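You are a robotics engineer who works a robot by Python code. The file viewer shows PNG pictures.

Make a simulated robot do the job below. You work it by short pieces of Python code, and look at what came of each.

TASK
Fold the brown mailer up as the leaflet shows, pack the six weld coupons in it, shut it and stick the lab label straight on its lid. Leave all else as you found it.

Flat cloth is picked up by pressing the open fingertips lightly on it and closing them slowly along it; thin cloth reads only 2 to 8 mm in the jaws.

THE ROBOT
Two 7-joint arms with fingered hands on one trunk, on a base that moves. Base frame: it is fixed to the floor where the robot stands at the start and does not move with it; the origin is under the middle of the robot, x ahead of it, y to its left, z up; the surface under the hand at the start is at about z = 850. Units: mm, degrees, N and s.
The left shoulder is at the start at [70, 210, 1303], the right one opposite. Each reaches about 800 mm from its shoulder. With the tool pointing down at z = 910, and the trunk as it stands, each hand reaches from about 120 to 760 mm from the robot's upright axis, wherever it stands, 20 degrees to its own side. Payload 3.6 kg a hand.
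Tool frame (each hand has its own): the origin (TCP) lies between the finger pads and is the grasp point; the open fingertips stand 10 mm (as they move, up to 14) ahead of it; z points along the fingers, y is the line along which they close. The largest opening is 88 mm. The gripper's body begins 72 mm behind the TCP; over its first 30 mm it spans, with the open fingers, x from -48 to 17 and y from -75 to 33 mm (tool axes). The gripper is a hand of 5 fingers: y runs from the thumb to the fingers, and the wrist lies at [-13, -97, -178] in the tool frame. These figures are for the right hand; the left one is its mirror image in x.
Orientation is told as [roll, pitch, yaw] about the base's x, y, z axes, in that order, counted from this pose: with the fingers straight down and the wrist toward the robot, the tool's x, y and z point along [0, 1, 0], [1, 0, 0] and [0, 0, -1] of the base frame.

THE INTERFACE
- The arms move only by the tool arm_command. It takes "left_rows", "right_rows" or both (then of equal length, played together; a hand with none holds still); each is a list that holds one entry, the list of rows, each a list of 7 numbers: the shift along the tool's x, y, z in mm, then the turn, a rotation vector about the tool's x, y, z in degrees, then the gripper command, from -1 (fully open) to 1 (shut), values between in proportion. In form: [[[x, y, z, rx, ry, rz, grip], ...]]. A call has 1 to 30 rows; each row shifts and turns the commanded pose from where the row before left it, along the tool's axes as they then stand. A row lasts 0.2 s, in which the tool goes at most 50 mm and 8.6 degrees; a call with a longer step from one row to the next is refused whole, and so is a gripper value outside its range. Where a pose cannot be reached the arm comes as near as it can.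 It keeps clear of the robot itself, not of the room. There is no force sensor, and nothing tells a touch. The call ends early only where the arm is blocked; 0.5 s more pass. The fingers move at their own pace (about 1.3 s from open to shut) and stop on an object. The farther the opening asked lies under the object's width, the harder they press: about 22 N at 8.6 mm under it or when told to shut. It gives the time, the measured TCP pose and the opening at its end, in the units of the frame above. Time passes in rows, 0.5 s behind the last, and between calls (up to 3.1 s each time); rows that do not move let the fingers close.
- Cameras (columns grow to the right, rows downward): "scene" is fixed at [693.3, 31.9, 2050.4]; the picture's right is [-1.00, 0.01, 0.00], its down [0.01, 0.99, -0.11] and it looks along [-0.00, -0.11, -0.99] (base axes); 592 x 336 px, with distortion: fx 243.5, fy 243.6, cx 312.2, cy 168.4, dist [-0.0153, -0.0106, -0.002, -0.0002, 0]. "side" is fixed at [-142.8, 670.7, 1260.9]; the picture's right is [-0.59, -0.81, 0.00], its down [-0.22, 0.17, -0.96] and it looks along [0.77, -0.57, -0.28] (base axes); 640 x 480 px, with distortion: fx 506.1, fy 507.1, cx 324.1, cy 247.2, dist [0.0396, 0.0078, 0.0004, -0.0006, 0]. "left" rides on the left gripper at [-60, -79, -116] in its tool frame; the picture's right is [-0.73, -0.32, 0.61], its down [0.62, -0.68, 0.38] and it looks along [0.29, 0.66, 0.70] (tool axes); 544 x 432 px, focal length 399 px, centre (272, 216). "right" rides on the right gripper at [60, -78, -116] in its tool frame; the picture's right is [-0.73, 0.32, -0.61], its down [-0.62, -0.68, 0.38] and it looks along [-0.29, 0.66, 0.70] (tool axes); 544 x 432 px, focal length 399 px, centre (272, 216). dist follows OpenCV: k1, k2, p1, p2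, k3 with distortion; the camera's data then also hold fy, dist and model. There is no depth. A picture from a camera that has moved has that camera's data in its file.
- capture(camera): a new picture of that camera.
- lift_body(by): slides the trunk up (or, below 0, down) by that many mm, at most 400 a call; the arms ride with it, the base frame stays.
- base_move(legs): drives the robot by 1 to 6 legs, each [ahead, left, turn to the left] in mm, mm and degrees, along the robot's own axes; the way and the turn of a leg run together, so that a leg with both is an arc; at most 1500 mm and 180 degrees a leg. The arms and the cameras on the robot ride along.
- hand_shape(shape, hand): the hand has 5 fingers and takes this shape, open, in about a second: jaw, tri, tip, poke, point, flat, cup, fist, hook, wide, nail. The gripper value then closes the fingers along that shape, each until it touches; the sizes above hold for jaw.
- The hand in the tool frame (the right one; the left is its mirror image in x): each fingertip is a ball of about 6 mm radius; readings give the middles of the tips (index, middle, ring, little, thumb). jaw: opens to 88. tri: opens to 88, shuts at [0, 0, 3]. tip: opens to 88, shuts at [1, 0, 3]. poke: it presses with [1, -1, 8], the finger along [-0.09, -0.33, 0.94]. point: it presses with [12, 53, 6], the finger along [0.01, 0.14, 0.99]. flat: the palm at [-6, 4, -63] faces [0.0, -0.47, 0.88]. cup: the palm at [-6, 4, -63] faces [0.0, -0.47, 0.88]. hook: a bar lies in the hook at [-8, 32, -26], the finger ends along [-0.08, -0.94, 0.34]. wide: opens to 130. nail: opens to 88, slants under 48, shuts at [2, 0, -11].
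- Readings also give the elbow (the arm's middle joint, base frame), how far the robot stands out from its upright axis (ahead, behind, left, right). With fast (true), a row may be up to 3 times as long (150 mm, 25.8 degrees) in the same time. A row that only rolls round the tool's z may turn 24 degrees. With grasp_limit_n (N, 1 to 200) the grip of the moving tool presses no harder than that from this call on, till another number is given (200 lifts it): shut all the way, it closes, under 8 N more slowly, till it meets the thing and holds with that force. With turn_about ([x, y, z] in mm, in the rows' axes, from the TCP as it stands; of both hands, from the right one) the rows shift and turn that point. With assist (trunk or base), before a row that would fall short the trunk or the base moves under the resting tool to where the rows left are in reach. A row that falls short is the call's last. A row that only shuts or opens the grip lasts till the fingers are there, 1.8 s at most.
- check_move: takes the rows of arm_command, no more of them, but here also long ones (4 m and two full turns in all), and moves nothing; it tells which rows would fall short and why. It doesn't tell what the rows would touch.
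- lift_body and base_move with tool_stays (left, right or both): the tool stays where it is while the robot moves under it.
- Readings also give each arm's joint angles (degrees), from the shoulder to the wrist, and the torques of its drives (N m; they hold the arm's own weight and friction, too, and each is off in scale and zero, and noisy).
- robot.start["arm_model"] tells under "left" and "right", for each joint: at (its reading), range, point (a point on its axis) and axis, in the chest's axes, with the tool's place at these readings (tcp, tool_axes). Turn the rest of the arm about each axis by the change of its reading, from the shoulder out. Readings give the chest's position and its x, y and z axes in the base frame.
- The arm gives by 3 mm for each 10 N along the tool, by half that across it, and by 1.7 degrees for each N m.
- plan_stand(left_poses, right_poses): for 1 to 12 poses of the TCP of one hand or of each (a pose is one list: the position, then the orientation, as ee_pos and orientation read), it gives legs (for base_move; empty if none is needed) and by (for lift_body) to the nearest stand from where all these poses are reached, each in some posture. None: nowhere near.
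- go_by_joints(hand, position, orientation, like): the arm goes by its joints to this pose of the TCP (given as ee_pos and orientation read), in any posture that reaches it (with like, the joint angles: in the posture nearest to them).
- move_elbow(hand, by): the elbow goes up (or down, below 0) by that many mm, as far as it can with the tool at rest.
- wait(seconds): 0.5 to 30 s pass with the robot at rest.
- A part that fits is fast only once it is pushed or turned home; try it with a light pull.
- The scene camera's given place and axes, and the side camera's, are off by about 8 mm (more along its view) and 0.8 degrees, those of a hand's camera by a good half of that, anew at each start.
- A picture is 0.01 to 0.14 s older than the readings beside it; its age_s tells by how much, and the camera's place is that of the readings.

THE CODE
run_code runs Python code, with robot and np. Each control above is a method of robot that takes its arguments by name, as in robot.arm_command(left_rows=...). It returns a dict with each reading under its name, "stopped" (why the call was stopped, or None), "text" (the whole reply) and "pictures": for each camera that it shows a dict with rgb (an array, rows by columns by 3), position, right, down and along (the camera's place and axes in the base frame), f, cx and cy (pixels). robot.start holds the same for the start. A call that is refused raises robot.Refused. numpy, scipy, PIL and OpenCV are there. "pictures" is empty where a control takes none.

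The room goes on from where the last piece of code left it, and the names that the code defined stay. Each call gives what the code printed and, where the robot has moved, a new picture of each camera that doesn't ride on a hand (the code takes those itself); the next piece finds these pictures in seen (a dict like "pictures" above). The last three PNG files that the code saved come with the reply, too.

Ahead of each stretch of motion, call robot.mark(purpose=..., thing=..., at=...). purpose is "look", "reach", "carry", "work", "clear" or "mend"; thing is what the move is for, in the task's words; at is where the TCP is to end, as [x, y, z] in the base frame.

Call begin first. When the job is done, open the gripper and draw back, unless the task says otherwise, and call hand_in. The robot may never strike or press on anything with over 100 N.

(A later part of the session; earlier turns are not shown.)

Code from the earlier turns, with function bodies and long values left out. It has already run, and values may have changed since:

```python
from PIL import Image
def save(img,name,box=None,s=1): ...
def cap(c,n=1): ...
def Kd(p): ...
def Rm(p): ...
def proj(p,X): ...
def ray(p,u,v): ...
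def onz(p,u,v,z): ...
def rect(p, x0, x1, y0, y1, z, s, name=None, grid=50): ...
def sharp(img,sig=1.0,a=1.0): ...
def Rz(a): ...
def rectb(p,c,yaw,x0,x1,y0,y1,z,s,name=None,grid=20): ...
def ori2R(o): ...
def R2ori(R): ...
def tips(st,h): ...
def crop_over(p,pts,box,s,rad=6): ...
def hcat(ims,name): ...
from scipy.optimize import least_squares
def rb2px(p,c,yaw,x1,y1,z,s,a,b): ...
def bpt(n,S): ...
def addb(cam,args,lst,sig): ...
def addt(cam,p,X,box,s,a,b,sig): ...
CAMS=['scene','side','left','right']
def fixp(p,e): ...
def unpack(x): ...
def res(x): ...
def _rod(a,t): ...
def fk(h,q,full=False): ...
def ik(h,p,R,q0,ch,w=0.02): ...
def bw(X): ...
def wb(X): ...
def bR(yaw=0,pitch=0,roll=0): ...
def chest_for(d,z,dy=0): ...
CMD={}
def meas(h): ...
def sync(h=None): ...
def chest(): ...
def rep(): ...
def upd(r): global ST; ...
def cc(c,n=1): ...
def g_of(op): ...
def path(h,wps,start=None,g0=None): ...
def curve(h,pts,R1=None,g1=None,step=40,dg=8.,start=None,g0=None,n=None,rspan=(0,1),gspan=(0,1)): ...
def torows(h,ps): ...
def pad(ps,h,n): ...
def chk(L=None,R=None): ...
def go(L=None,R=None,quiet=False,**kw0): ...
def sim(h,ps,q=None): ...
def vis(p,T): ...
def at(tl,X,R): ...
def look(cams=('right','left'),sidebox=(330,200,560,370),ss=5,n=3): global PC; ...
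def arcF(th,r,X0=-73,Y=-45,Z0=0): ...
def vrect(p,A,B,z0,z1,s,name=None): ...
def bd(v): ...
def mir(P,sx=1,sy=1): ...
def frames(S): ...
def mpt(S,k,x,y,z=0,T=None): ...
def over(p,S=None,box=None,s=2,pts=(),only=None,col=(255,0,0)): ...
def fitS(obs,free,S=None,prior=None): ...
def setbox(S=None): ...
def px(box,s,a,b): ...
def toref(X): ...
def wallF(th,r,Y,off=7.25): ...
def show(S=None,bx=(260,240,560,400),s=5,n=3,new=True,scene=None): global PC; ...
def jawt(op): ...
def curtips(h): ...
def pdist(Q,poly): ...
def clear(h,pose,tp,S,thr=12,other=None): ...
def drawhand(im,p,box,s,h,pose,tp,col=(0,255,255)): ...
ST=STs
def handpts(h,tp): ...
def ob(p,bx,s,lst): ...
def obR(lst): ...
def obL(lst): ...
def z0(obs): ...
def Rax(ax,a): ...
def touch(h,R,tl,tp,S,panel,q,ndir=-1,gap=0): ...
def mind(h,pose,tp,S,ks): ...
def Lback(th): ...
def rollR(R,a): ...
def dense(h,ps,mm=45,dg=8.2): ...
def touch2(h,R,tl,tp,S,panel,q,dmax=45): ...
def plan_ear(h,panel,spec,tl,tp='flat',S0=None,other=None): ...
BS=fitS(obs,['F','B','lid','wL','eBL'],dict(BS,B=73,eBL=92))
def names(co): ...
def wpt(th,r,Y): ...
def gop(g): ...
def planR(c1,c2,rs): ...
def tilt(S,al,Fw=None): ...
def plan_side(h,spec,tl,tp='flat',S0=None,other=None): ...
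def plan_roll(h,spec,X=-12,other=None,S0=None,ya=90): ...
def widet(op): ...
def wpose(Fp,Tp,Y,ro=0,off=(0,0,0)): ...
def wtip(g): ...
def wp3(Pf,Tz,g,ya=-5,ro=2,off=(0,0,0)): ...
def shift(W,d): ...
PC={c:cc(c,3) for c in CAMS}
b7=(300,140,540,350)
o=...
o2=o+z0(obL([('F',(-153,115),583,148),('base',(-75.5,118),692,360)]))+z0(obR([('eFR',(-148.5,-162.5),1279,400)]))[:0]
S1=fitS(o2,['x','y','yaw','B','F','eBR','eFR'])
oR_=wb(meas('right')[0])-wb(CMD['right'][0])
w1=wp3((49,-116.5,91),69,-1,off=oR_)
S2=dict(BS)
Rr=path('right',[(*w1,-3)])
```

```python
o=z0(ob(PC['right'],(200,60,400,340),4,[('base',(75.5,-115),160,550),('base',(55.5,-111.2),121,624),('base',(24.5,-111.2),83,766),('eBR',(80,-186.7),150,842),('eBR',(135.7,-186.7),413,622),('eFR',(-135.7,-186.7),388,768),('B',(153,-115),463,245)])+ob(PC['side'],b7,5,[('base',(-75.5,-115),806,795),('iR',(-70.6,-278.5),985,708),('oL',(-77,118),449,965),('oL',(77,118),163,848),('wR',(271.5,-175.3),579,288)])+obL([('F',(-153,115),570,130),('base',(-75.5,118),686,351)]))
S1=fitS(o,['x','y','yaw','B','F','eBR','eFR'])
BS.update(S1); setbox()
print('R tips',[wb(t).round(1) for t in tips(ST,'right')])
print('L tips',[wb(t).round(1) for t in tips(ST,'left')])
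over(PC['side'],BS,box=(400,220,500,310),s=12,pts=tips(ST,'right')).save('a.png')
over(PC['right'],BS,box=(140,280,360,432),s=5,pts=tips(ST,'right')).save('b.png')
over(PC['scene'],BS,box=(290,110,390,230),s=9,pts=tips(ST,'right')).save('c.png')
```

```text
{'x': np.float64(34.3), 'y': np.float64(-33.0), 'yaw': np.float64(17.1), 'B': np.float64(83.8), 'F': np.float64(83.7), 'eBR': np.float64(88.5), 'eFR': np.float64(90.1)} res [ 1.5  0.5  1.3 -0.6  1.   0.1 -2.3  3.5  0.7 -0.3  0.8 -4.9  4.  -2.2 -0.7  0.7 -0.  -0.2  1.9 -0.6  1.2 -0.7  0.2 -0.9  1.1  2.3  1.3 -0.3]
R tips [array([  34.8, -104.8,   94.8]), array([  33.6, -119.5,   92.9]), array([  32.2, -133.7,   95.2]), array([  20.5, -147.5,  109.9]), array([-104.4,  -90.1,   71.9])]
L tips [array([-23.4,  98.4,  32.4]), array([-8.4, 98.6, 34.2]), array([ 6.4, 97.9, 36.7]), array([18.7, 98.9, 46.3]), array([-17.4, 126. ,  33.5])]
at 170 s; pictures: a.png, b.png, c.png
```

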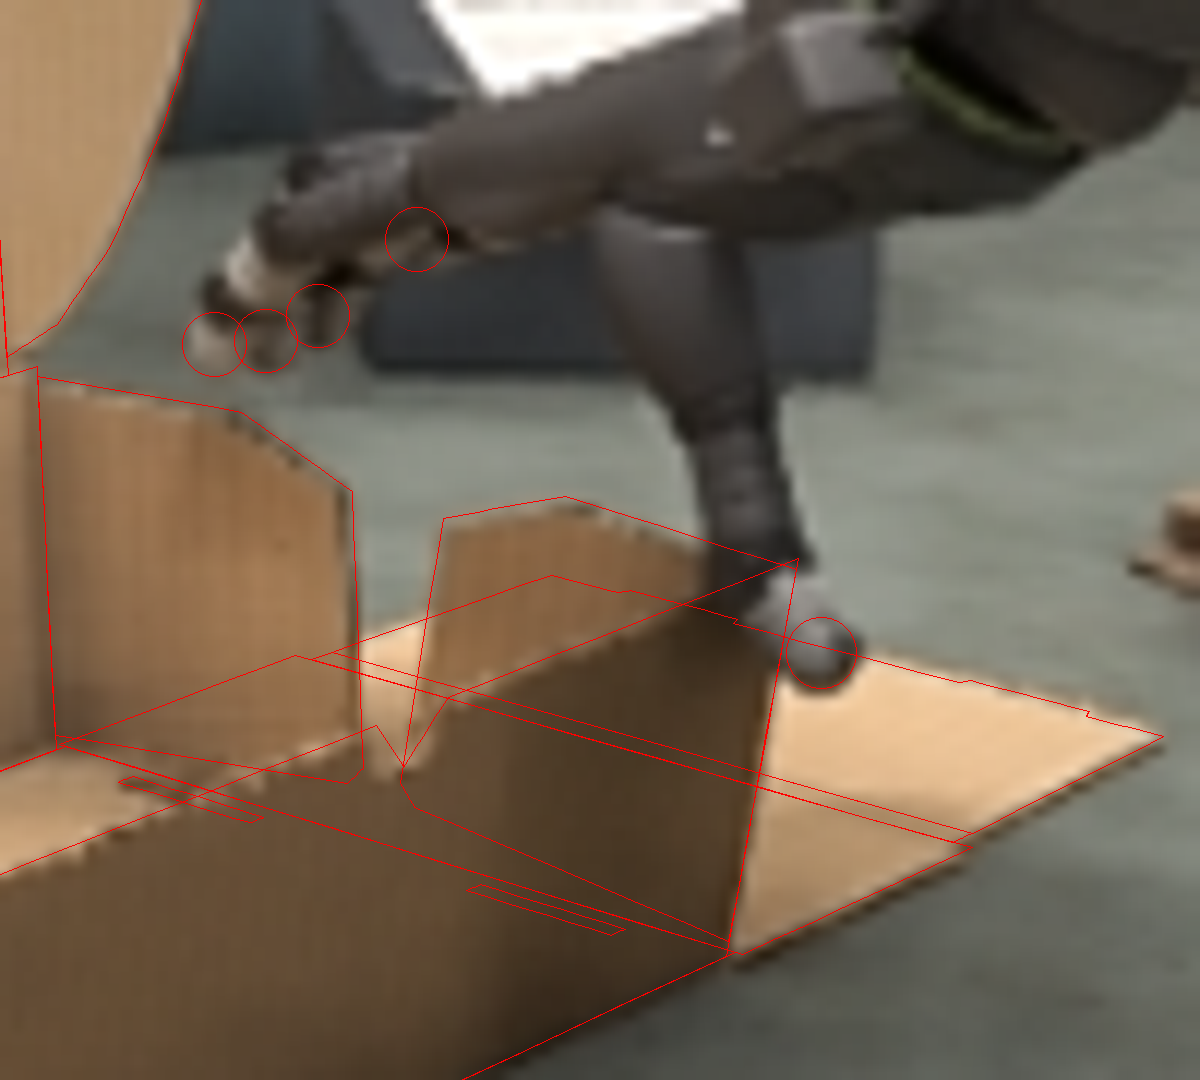

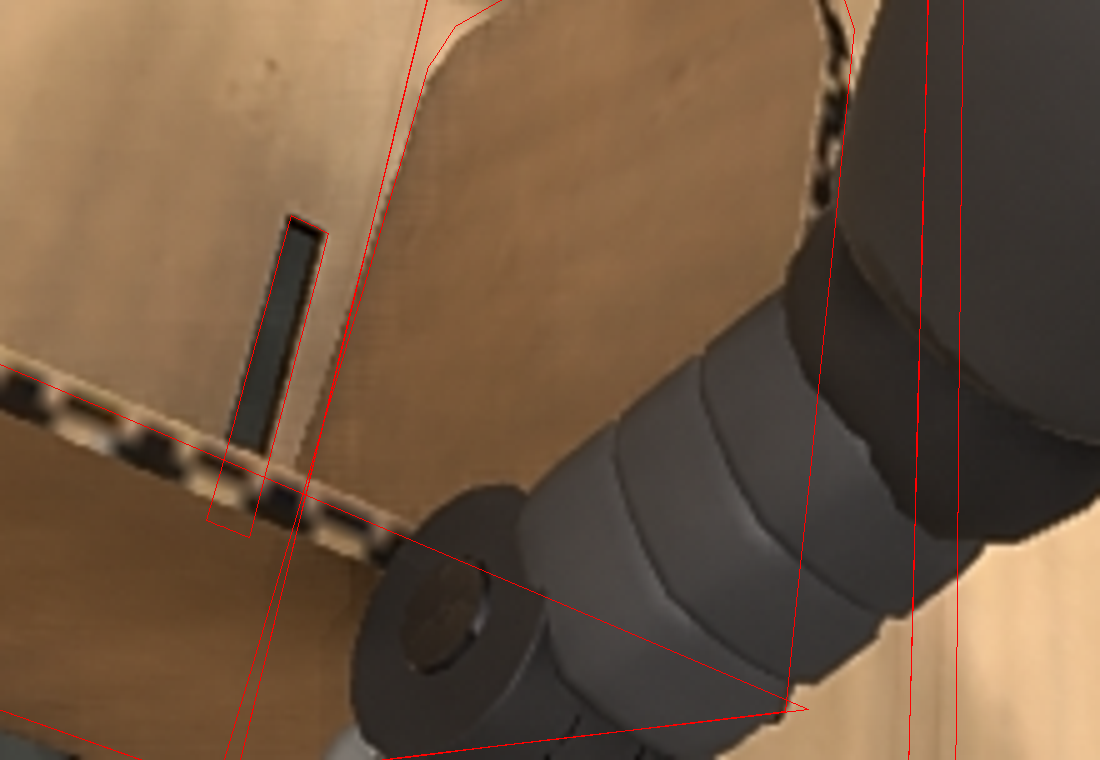

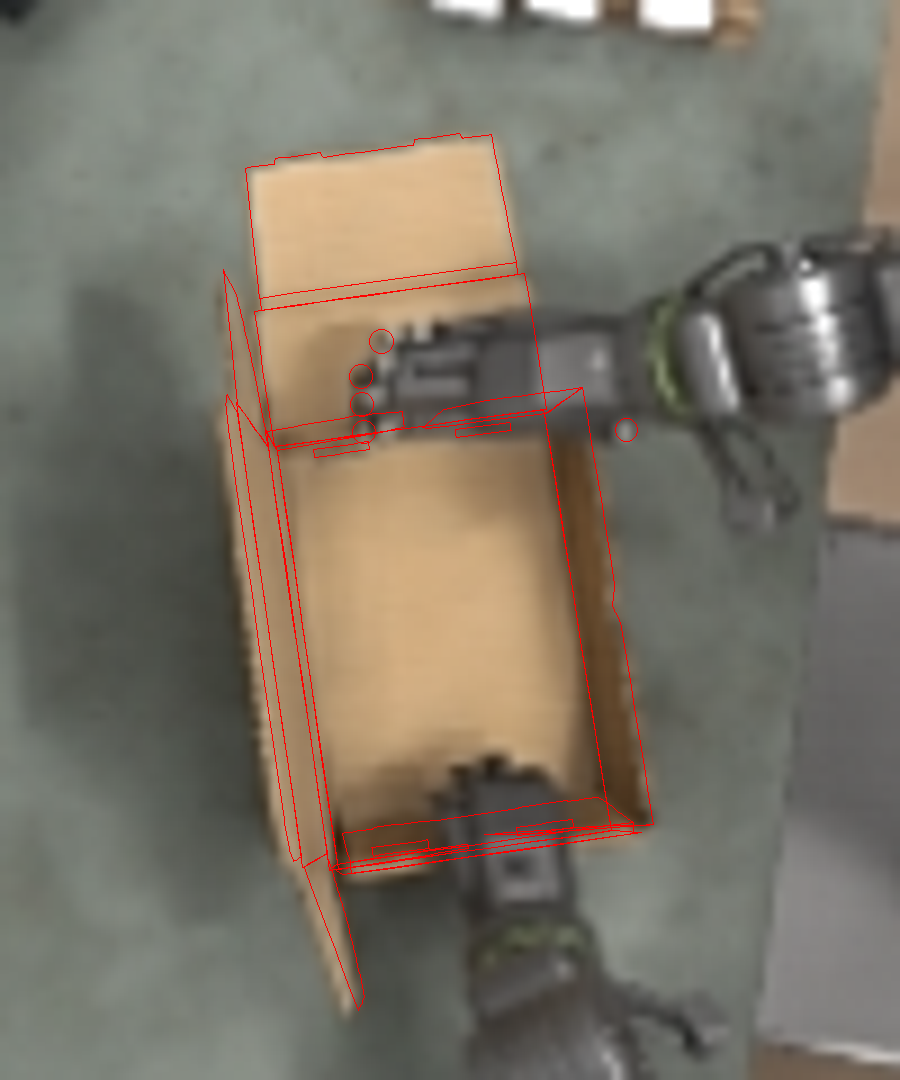

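```python
PC={c:cc(c,6) for c in CAMS}
def zoom(p,box,s,name=None):
    im=Image.fromarray(p['rgb']).crop(box); im=im.resize((int(im.width*s),int(im.height*s)),Image.BICUBIC)
    if name: im.save(name)
    return im
zoom(PC['left'],(0,0,272,180),5,'a.png')
zoom(PC['right'],(200,60,400,340),4,'b.png')
zoom(PC['side'],(320,225,510,345),8,'c.png')
```

```text
at 170 s; pictures: a.png, b.png, c.png
```

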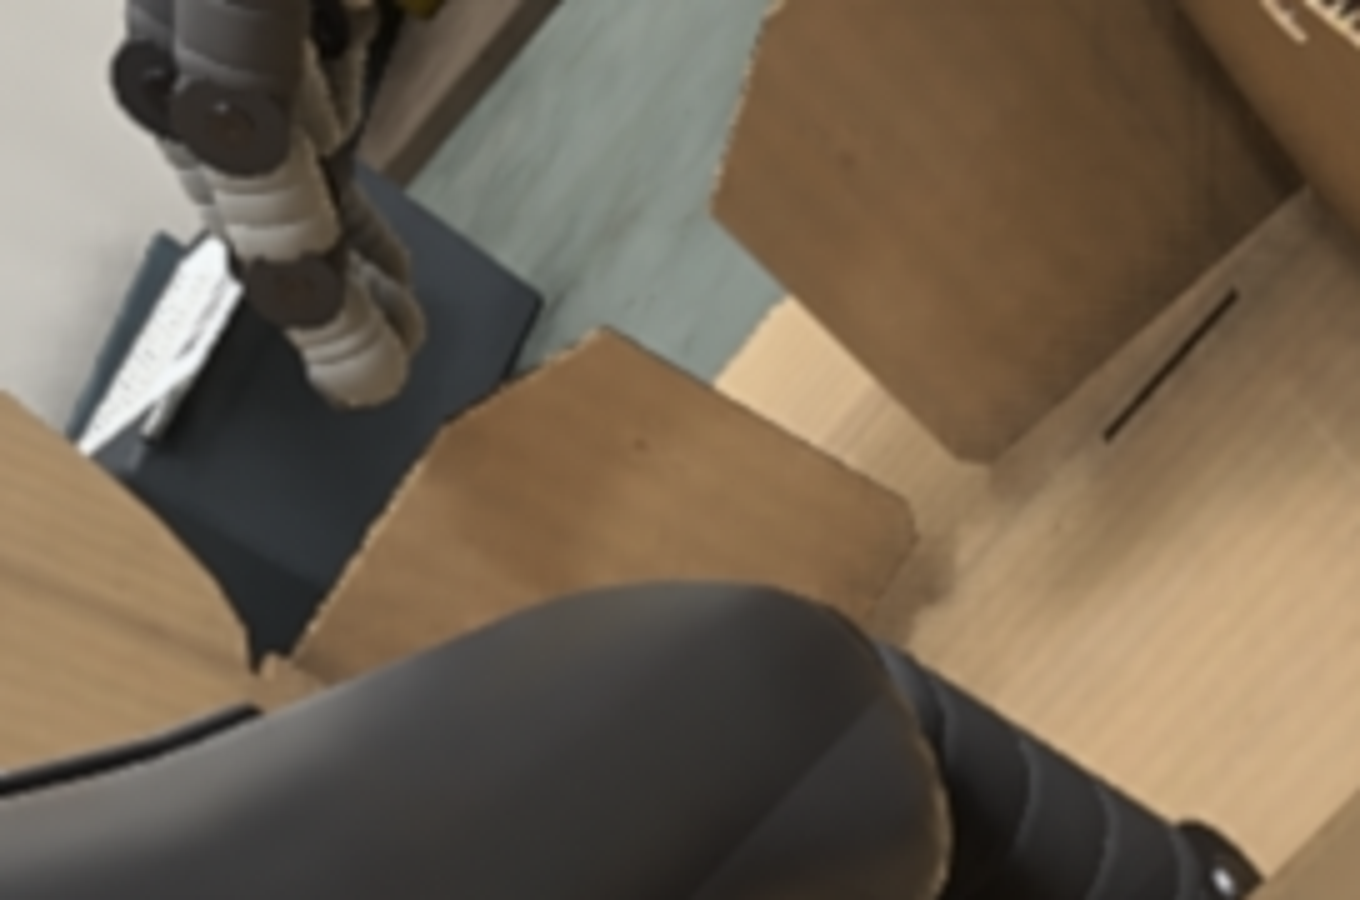

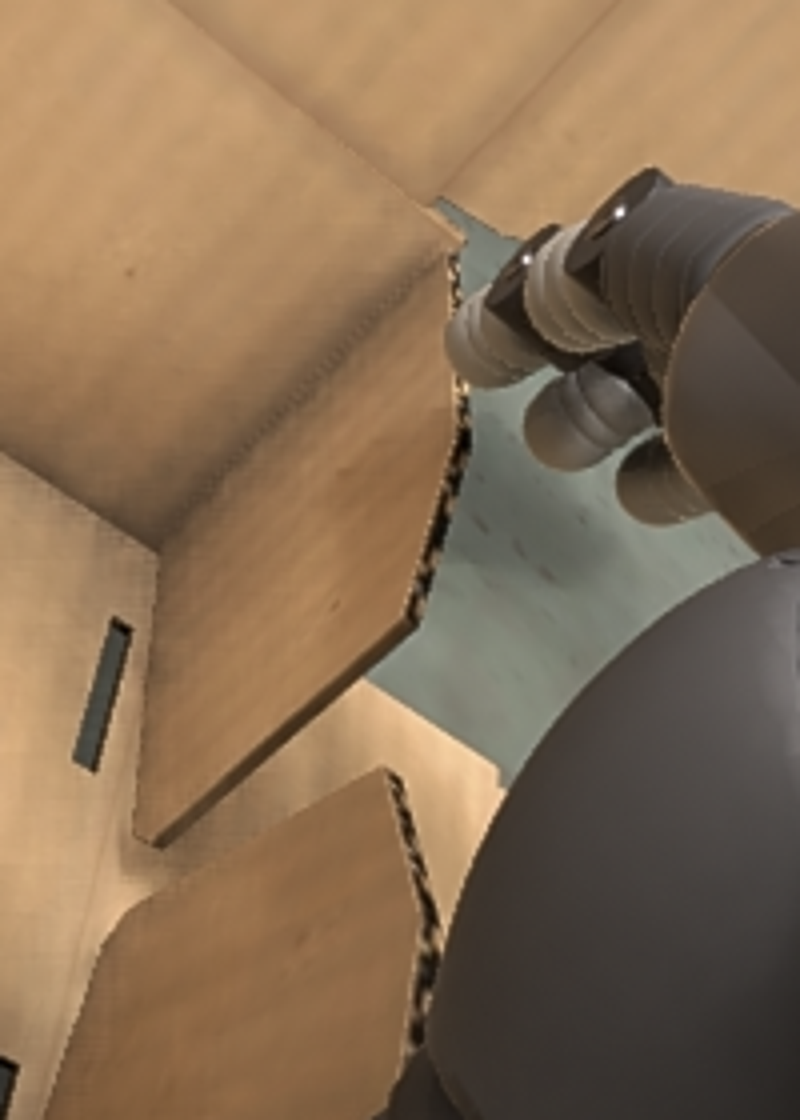

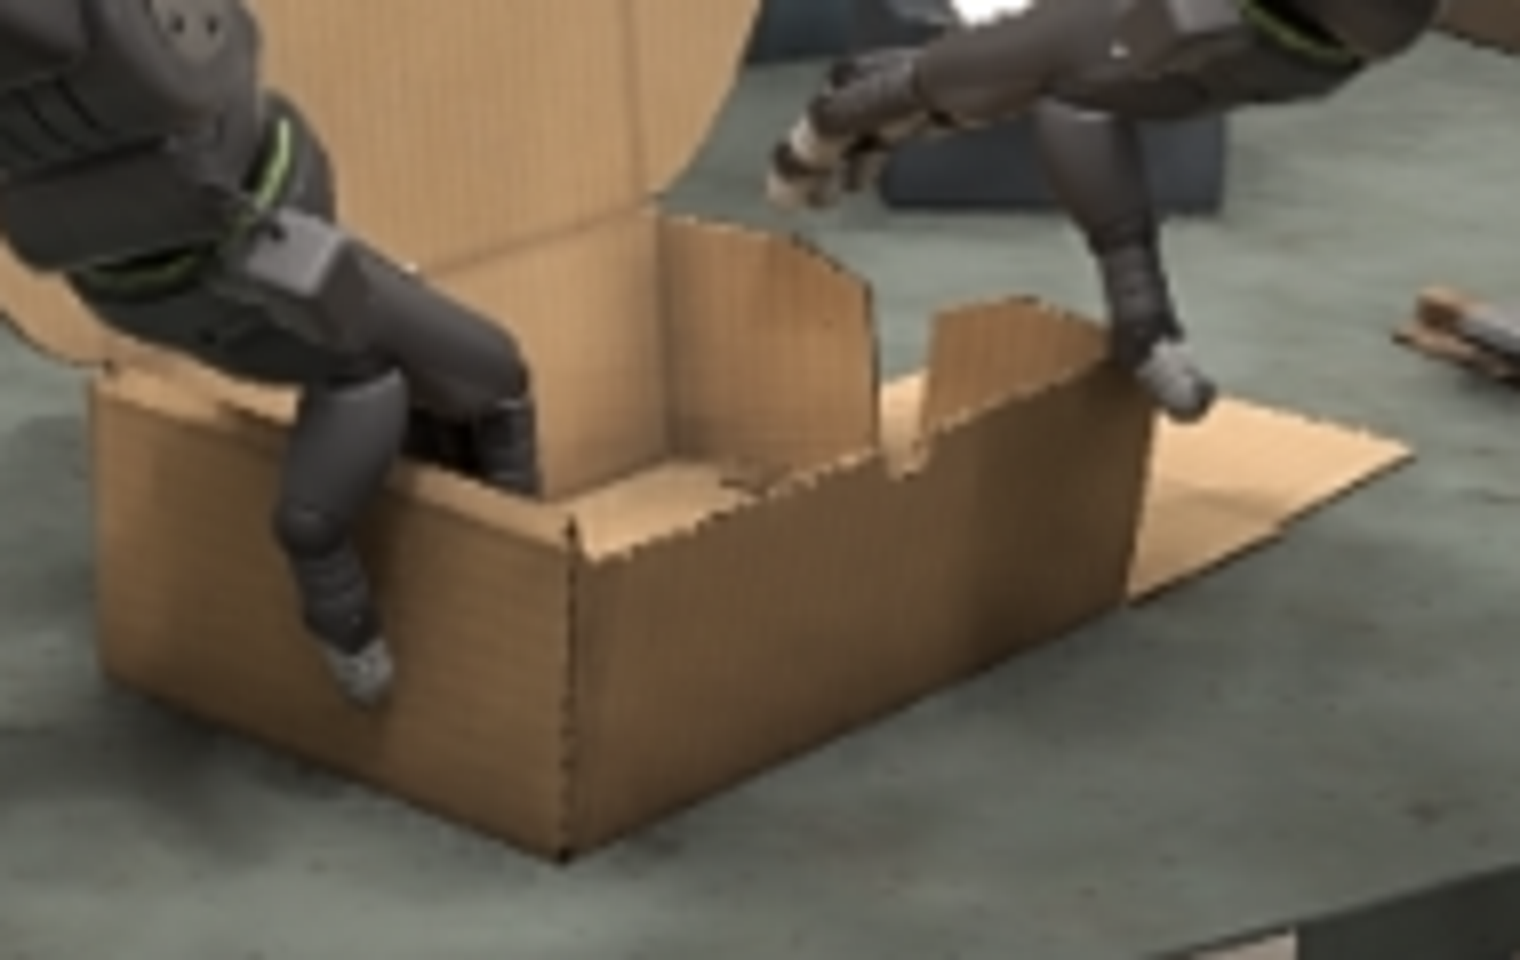

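```python
def tri3(obs):
    X0=bw((0,0,50))
    s=least_squares(lambda X:np.concatenate([proj(p,X)-uv for p,uv in obs]),X0); return s.x,s.fun.round(1)
bl,br,bs_=(0,0,272,180),(200,60,400,340),(320,225,510,345)
def T3(l,r,s):
    o=[]
    if l: o.append((PC['left'],px(bl,5,*l)))
    if r: o.append((PC['right'],px(br,4,*r)))
    if s: o.append((PC['side'],px(bs_,8,*s)))
    X,e=tri3(o); return wb(X).round(1),e
print('corner',T3((445,428),(462,440),(797,235)))
print('bevel',T3((603,327),(413,622),(865,283)))
print('root',T3((292,657),(453,256),(660,213)))
print('index',T3((360,360),(490,342),(790,186)))
print('middle',T3(None,(572,422),(818,185)))
print('Fbevel',T3((712,210),(388,768),(932,312)))
print('Fcorner',T3((770,5),(430,935),(1030,297)))
for k,q in [('eBR',(148.5,-162.5)),('eBR',(135.7,-186.7)),('eBR',(151,-115)),('eFR',(-135.7,-186.7)),('eFR',(-148.5,-162.5))]: print(k,wb(mpt(BS,k,*q)).round(1))
```

```text
corner (array([  36.5, -115.3,   77.3]), array([ 0.4, -0. ,  0.3, -0.4,  0.1,  0.7]))
bevel (array([  10.5, -116.6,   68.8]), array([ 0.2,  0.1,  0.1, -0.4,  1.2,  0.6]))
root (array([  80.5, -113.1,   75.1]), array([ 0.2,  0.3,  0.2, -0.4,  1.2,  0.6]))
index (array([  31.7, -105.4,   92.9]), array([ 0.6,  0. ,  0.5, -0.6,  0.3,  1.5]))
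middle (array([  33.4, -121.4,   90.3]), array([ 0.2, -0.2,  0.5,  1.2]))
Fbevel (array([ -12.8, -115.4,   67.8]), array([-0.8,  0.3, -0.4,  0.2,  1.3, -0.2]))
Fcorner (array([ -40.1, -114.1,   78.3]), array([-0.6,  0. , -0.2,  0.3, -0.4, -0. ]))
eBR [  36.1 -116.3   78.9]
eBR [  10.7 -116.9   68.8]
eBR [  83.6 -115.    76.3]
eFR [ -10.8 -114.9   69. ]
eFR [ -36.3 -114.9   79. ]
at 170 s; pictures: none, as the robot has not moved
```

```python
oR_=wb(meas('right')[0])-wb(CMD['right'][0]); print(oR_)
wa=wp3((37,-117,96),88,-1,ya=-6,off=oR_); wb_=wp3((48,-115,93),92,-1,ya=-4,off=oR_); wc=wp3((53,-114.3,87.5),87.5,-1,ya=-3,off=oR_+[0,0,1])
Rr=path('right',[(*wa,-2),(*wb_,-1),(*wc,-2)])
r=chk(None,Rr)
if 'every row' in r['text']:
    robot.mark(purpose='reach',thing='brown mailer: top edges of front wall and back ear',at=wc[0].round().tolist())
    go(None,Rr)
    print('R tips',[wb(t).round(1) for t in tips(ST,'right')])
    PC={c:cc(c,4) for c in CAMS}
    over(PC['left'],BS,box=bl,s=5,pts=tips(ST,'right')).save('a.png')
    over(PC['right'],BS,box=br,s=4,pts=tips(ST,'right')).save('b.png')
    over(PC['side'],BS,box=bs_,s=8,pts=tips(ST,'right')).save('c.png')
```

```text
[-1.9 -3.6  2. ]
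pitch -4.3 thumb [-102.9  -93.1   87.9]
pitch -1.4 thumb [-92.8 -96.   92.1]
pitch -1.0 thumb [-88.2 -97.8  87.5]
5 rows: every row is in reach
right fingertips at the last pose, as now bent (base frame): [[633.0, -144.0, 939.0], [635.0, -159.0, 937.0], [637.0, -173.0, 939.0], [631.0, -189.0, 955.0], [493.0, -159.0, 938.0]]
left box [-16.2 111.9  34.5] ori [  0.3  -2.  -93.5] open 18.0 err [ 2.4 -1.   1.5] [-0.  -0.3  0.3] q [ 54.  43. -98.  94.  80. -25. -32.]
right box [ -17.2 -101.2   72.8] ori [ 2.2 -0.6 -2.8] open 130.1 err [-2.  -3.8  0.1] [0.2 0.4 0.2] q [  9.  20. -28. 104.  12. -65.  19.]
t 171.9 stopped None
R tips [array([ 53.3, -99.3,  86.6]), array([  53.3, -113.9,   84.5]), array([  53.7, -128.2,   86.7]), array([  45.3, -143.4,  104.2]), array([-88.2, -98.9,  84.7])]
at 172 s; pictures: scene, side, a.png, b.png, c.png
```

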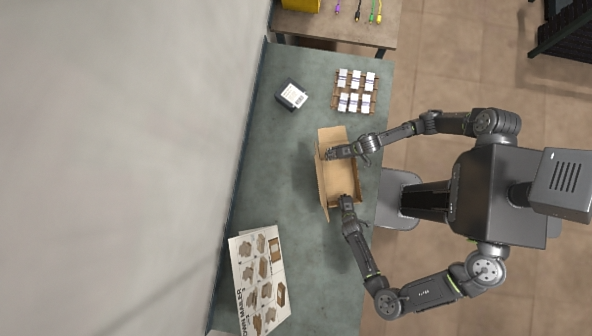

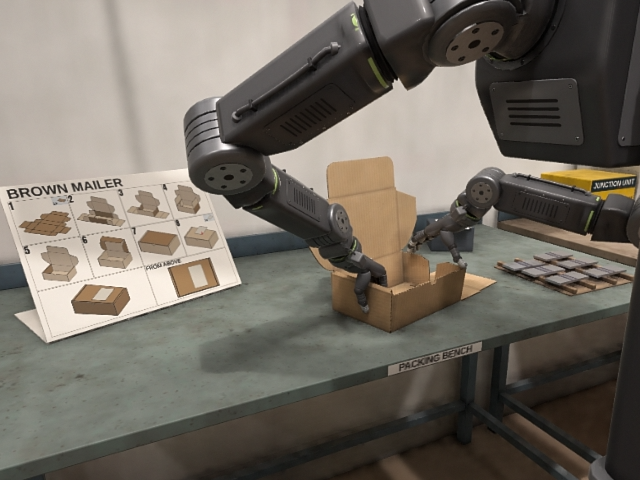

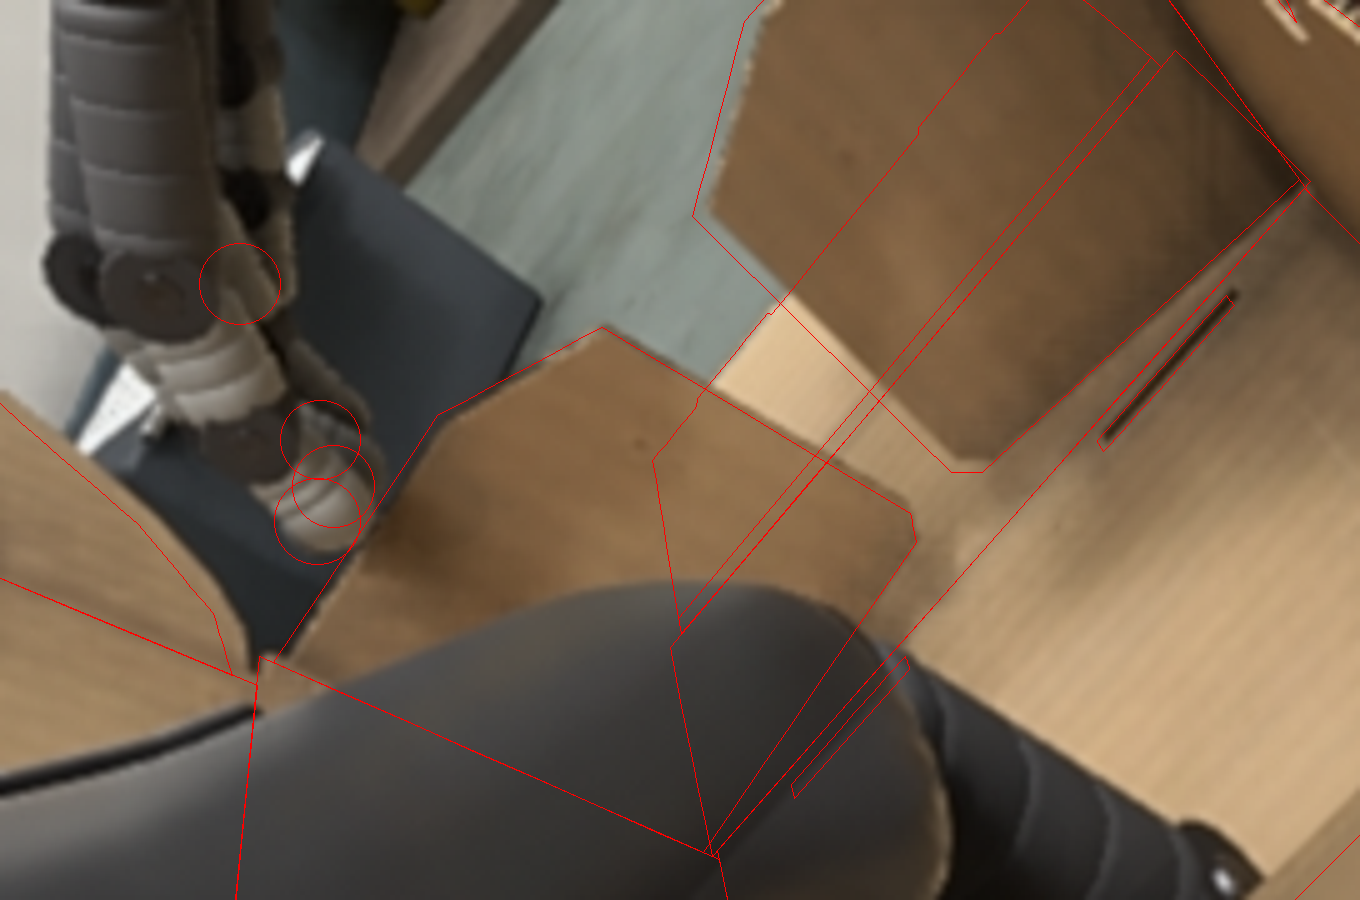

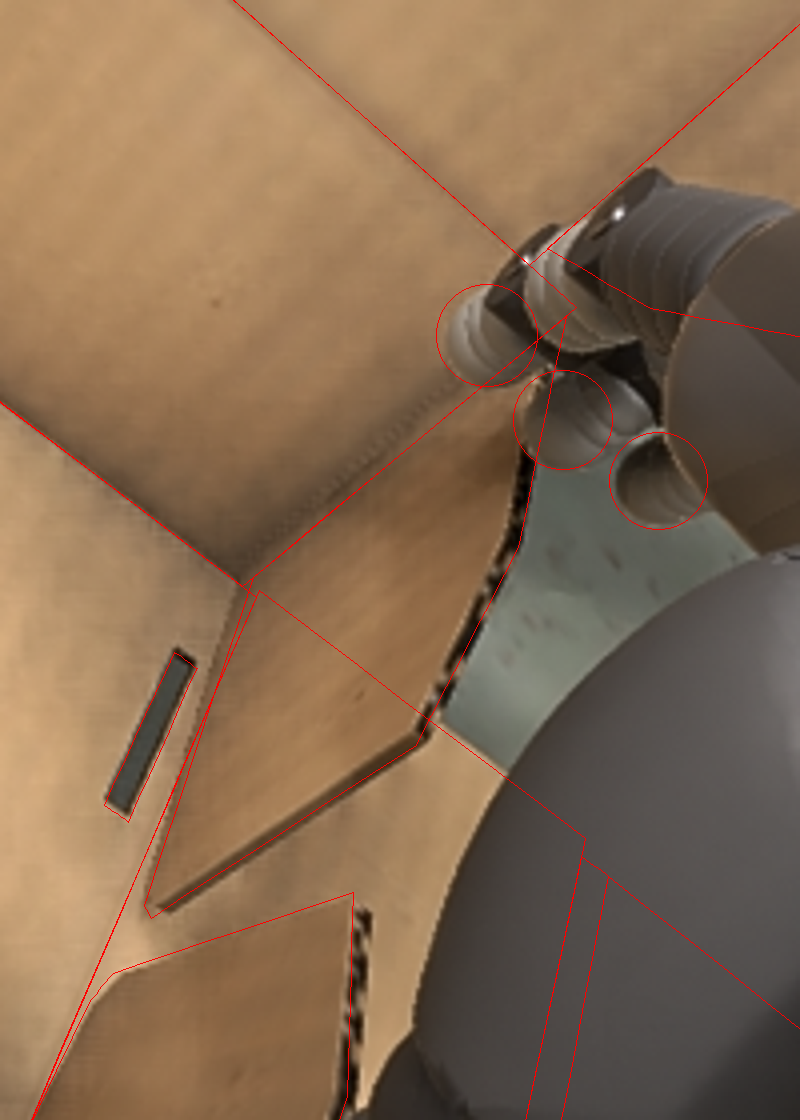

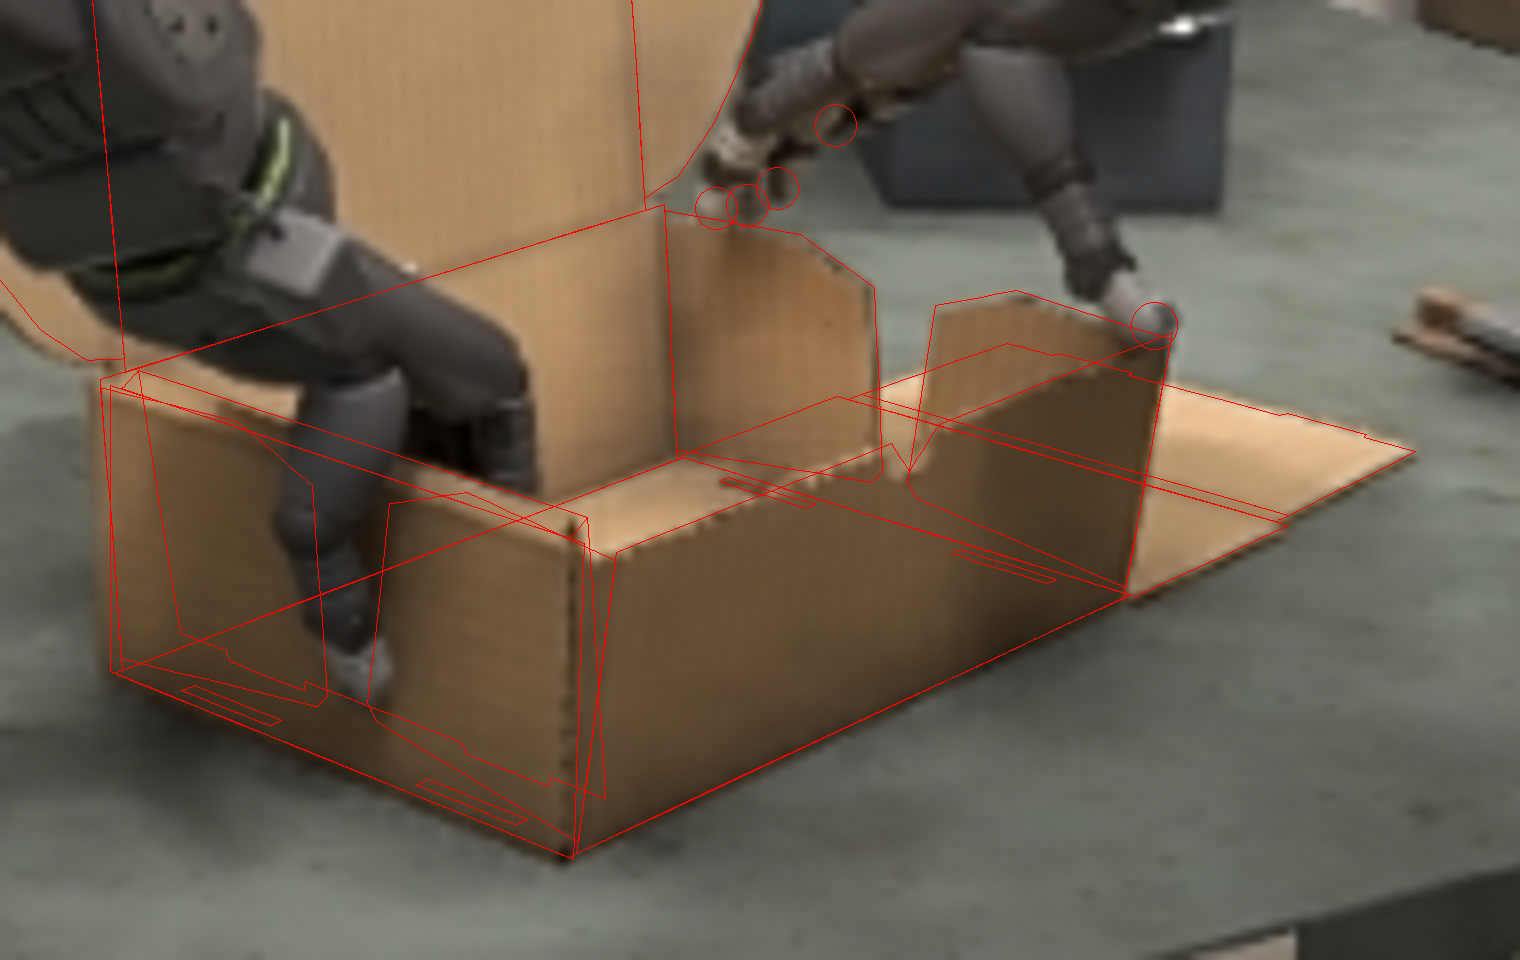

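```python
oR_=wb(meas('right')[0])-wb(CMD['right'][0]); oL_=np.array([1.5,-1,1])
w1=wp3((53,-114.2,80),80,-1,ya=-3,off=oR_)
w2=wp3((48.8,-114,78.8),80.5,-.85,ya=-3,off=oR_)
w3=wp3((44.5,-113.8,77.6),81,-.70,ya=-3,off=oR_)
Rr=path('right',[(*w1,-2),(*w1,-3),(*w2,-3),(*w3,-3)])
Ll=path('left',[(None,None,None,-2),(bw(np.array([-15,107.8,34])-oL_),bR(-90,-2),g_of(25),-3)])
r=chk(Ll,Rr)
if r['text'].count('every row')>=1 and 'short' not in r['text']:
    robot.mark(purpose='work',thing='brown mailer: draw front and back wall upright',at=w3[0].round().tolist())
    go(Ll,Rr)
    print('R tips',[wb(t).round(1) for t in tips(ST,'right')])
    PC={c:cc(c,4) for c in CAMS}
    S2=dict(BS); S2['F']=S2['B']=89
    over(PC['left'],S2,s=2.5,pts=tips(ST,'right')).save('a.png')
    over(PC['right'],S2,s=2.5,pts=tips(ST,'right')).save('b.png')
    over(PC['side'],S2,box=b7,s=6,pts=tips(ST,'right')).save('c.png')
```

```text
pitch -1.0 thumb [-88.2 -97.7  80. ]
pitch -0.1 thumb [-83.1 -97.8  80.4]
pitch 1.0 thumb [-78.2 -97.9  81. ]
11 rows: every row is in reach
left fingertips at the last pose, as now bent (base frame): [[535.0, 38.0, 881.0], [549.0, 41.0, 882.0], [563.0, 44.0, 885.0], [576.0, 47.0, 895.0], [536.0, 67.0, 882.0]]
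right fingertips at the last pose, as now bent (base frame): [[634.0, -144.0, 938.0], [636.0, -159.0, 936.0], [638.0, -173.0, 938.0], [633.0, -189.0, 956.0], [494.0, -159.0, 941.0]]
left box [-16.5 108.6  34.2] ori [  0.2  -2.1 -89.8] open 23.4 err [-0.  -0.2  1.2] [-0.1 -0.2  0.2] q [ 53.  43. -97.  95.  73. -24. -22.]
right box [ -15.4 -100.3   78.8] ori [ 2.   1.5 -2.8] open 107.6 err [-0.7 -3.   4.5] [0.  0.5 0.2] q [ 11.  19. -29. 103.  13. -68.  19.]
t 174.6 stopped None
R tips [array([ 41. , -98.3,  80.4]), array([  43.2, -112.4,   81.5]), array([  42.8, -126.4,   82. ]), array([  39.5, -140.1,   98.2]), array([-68.7, -97.7,  81.6])]
at 175 s; pictures: scene, side, a.png, b.png, c.png
```

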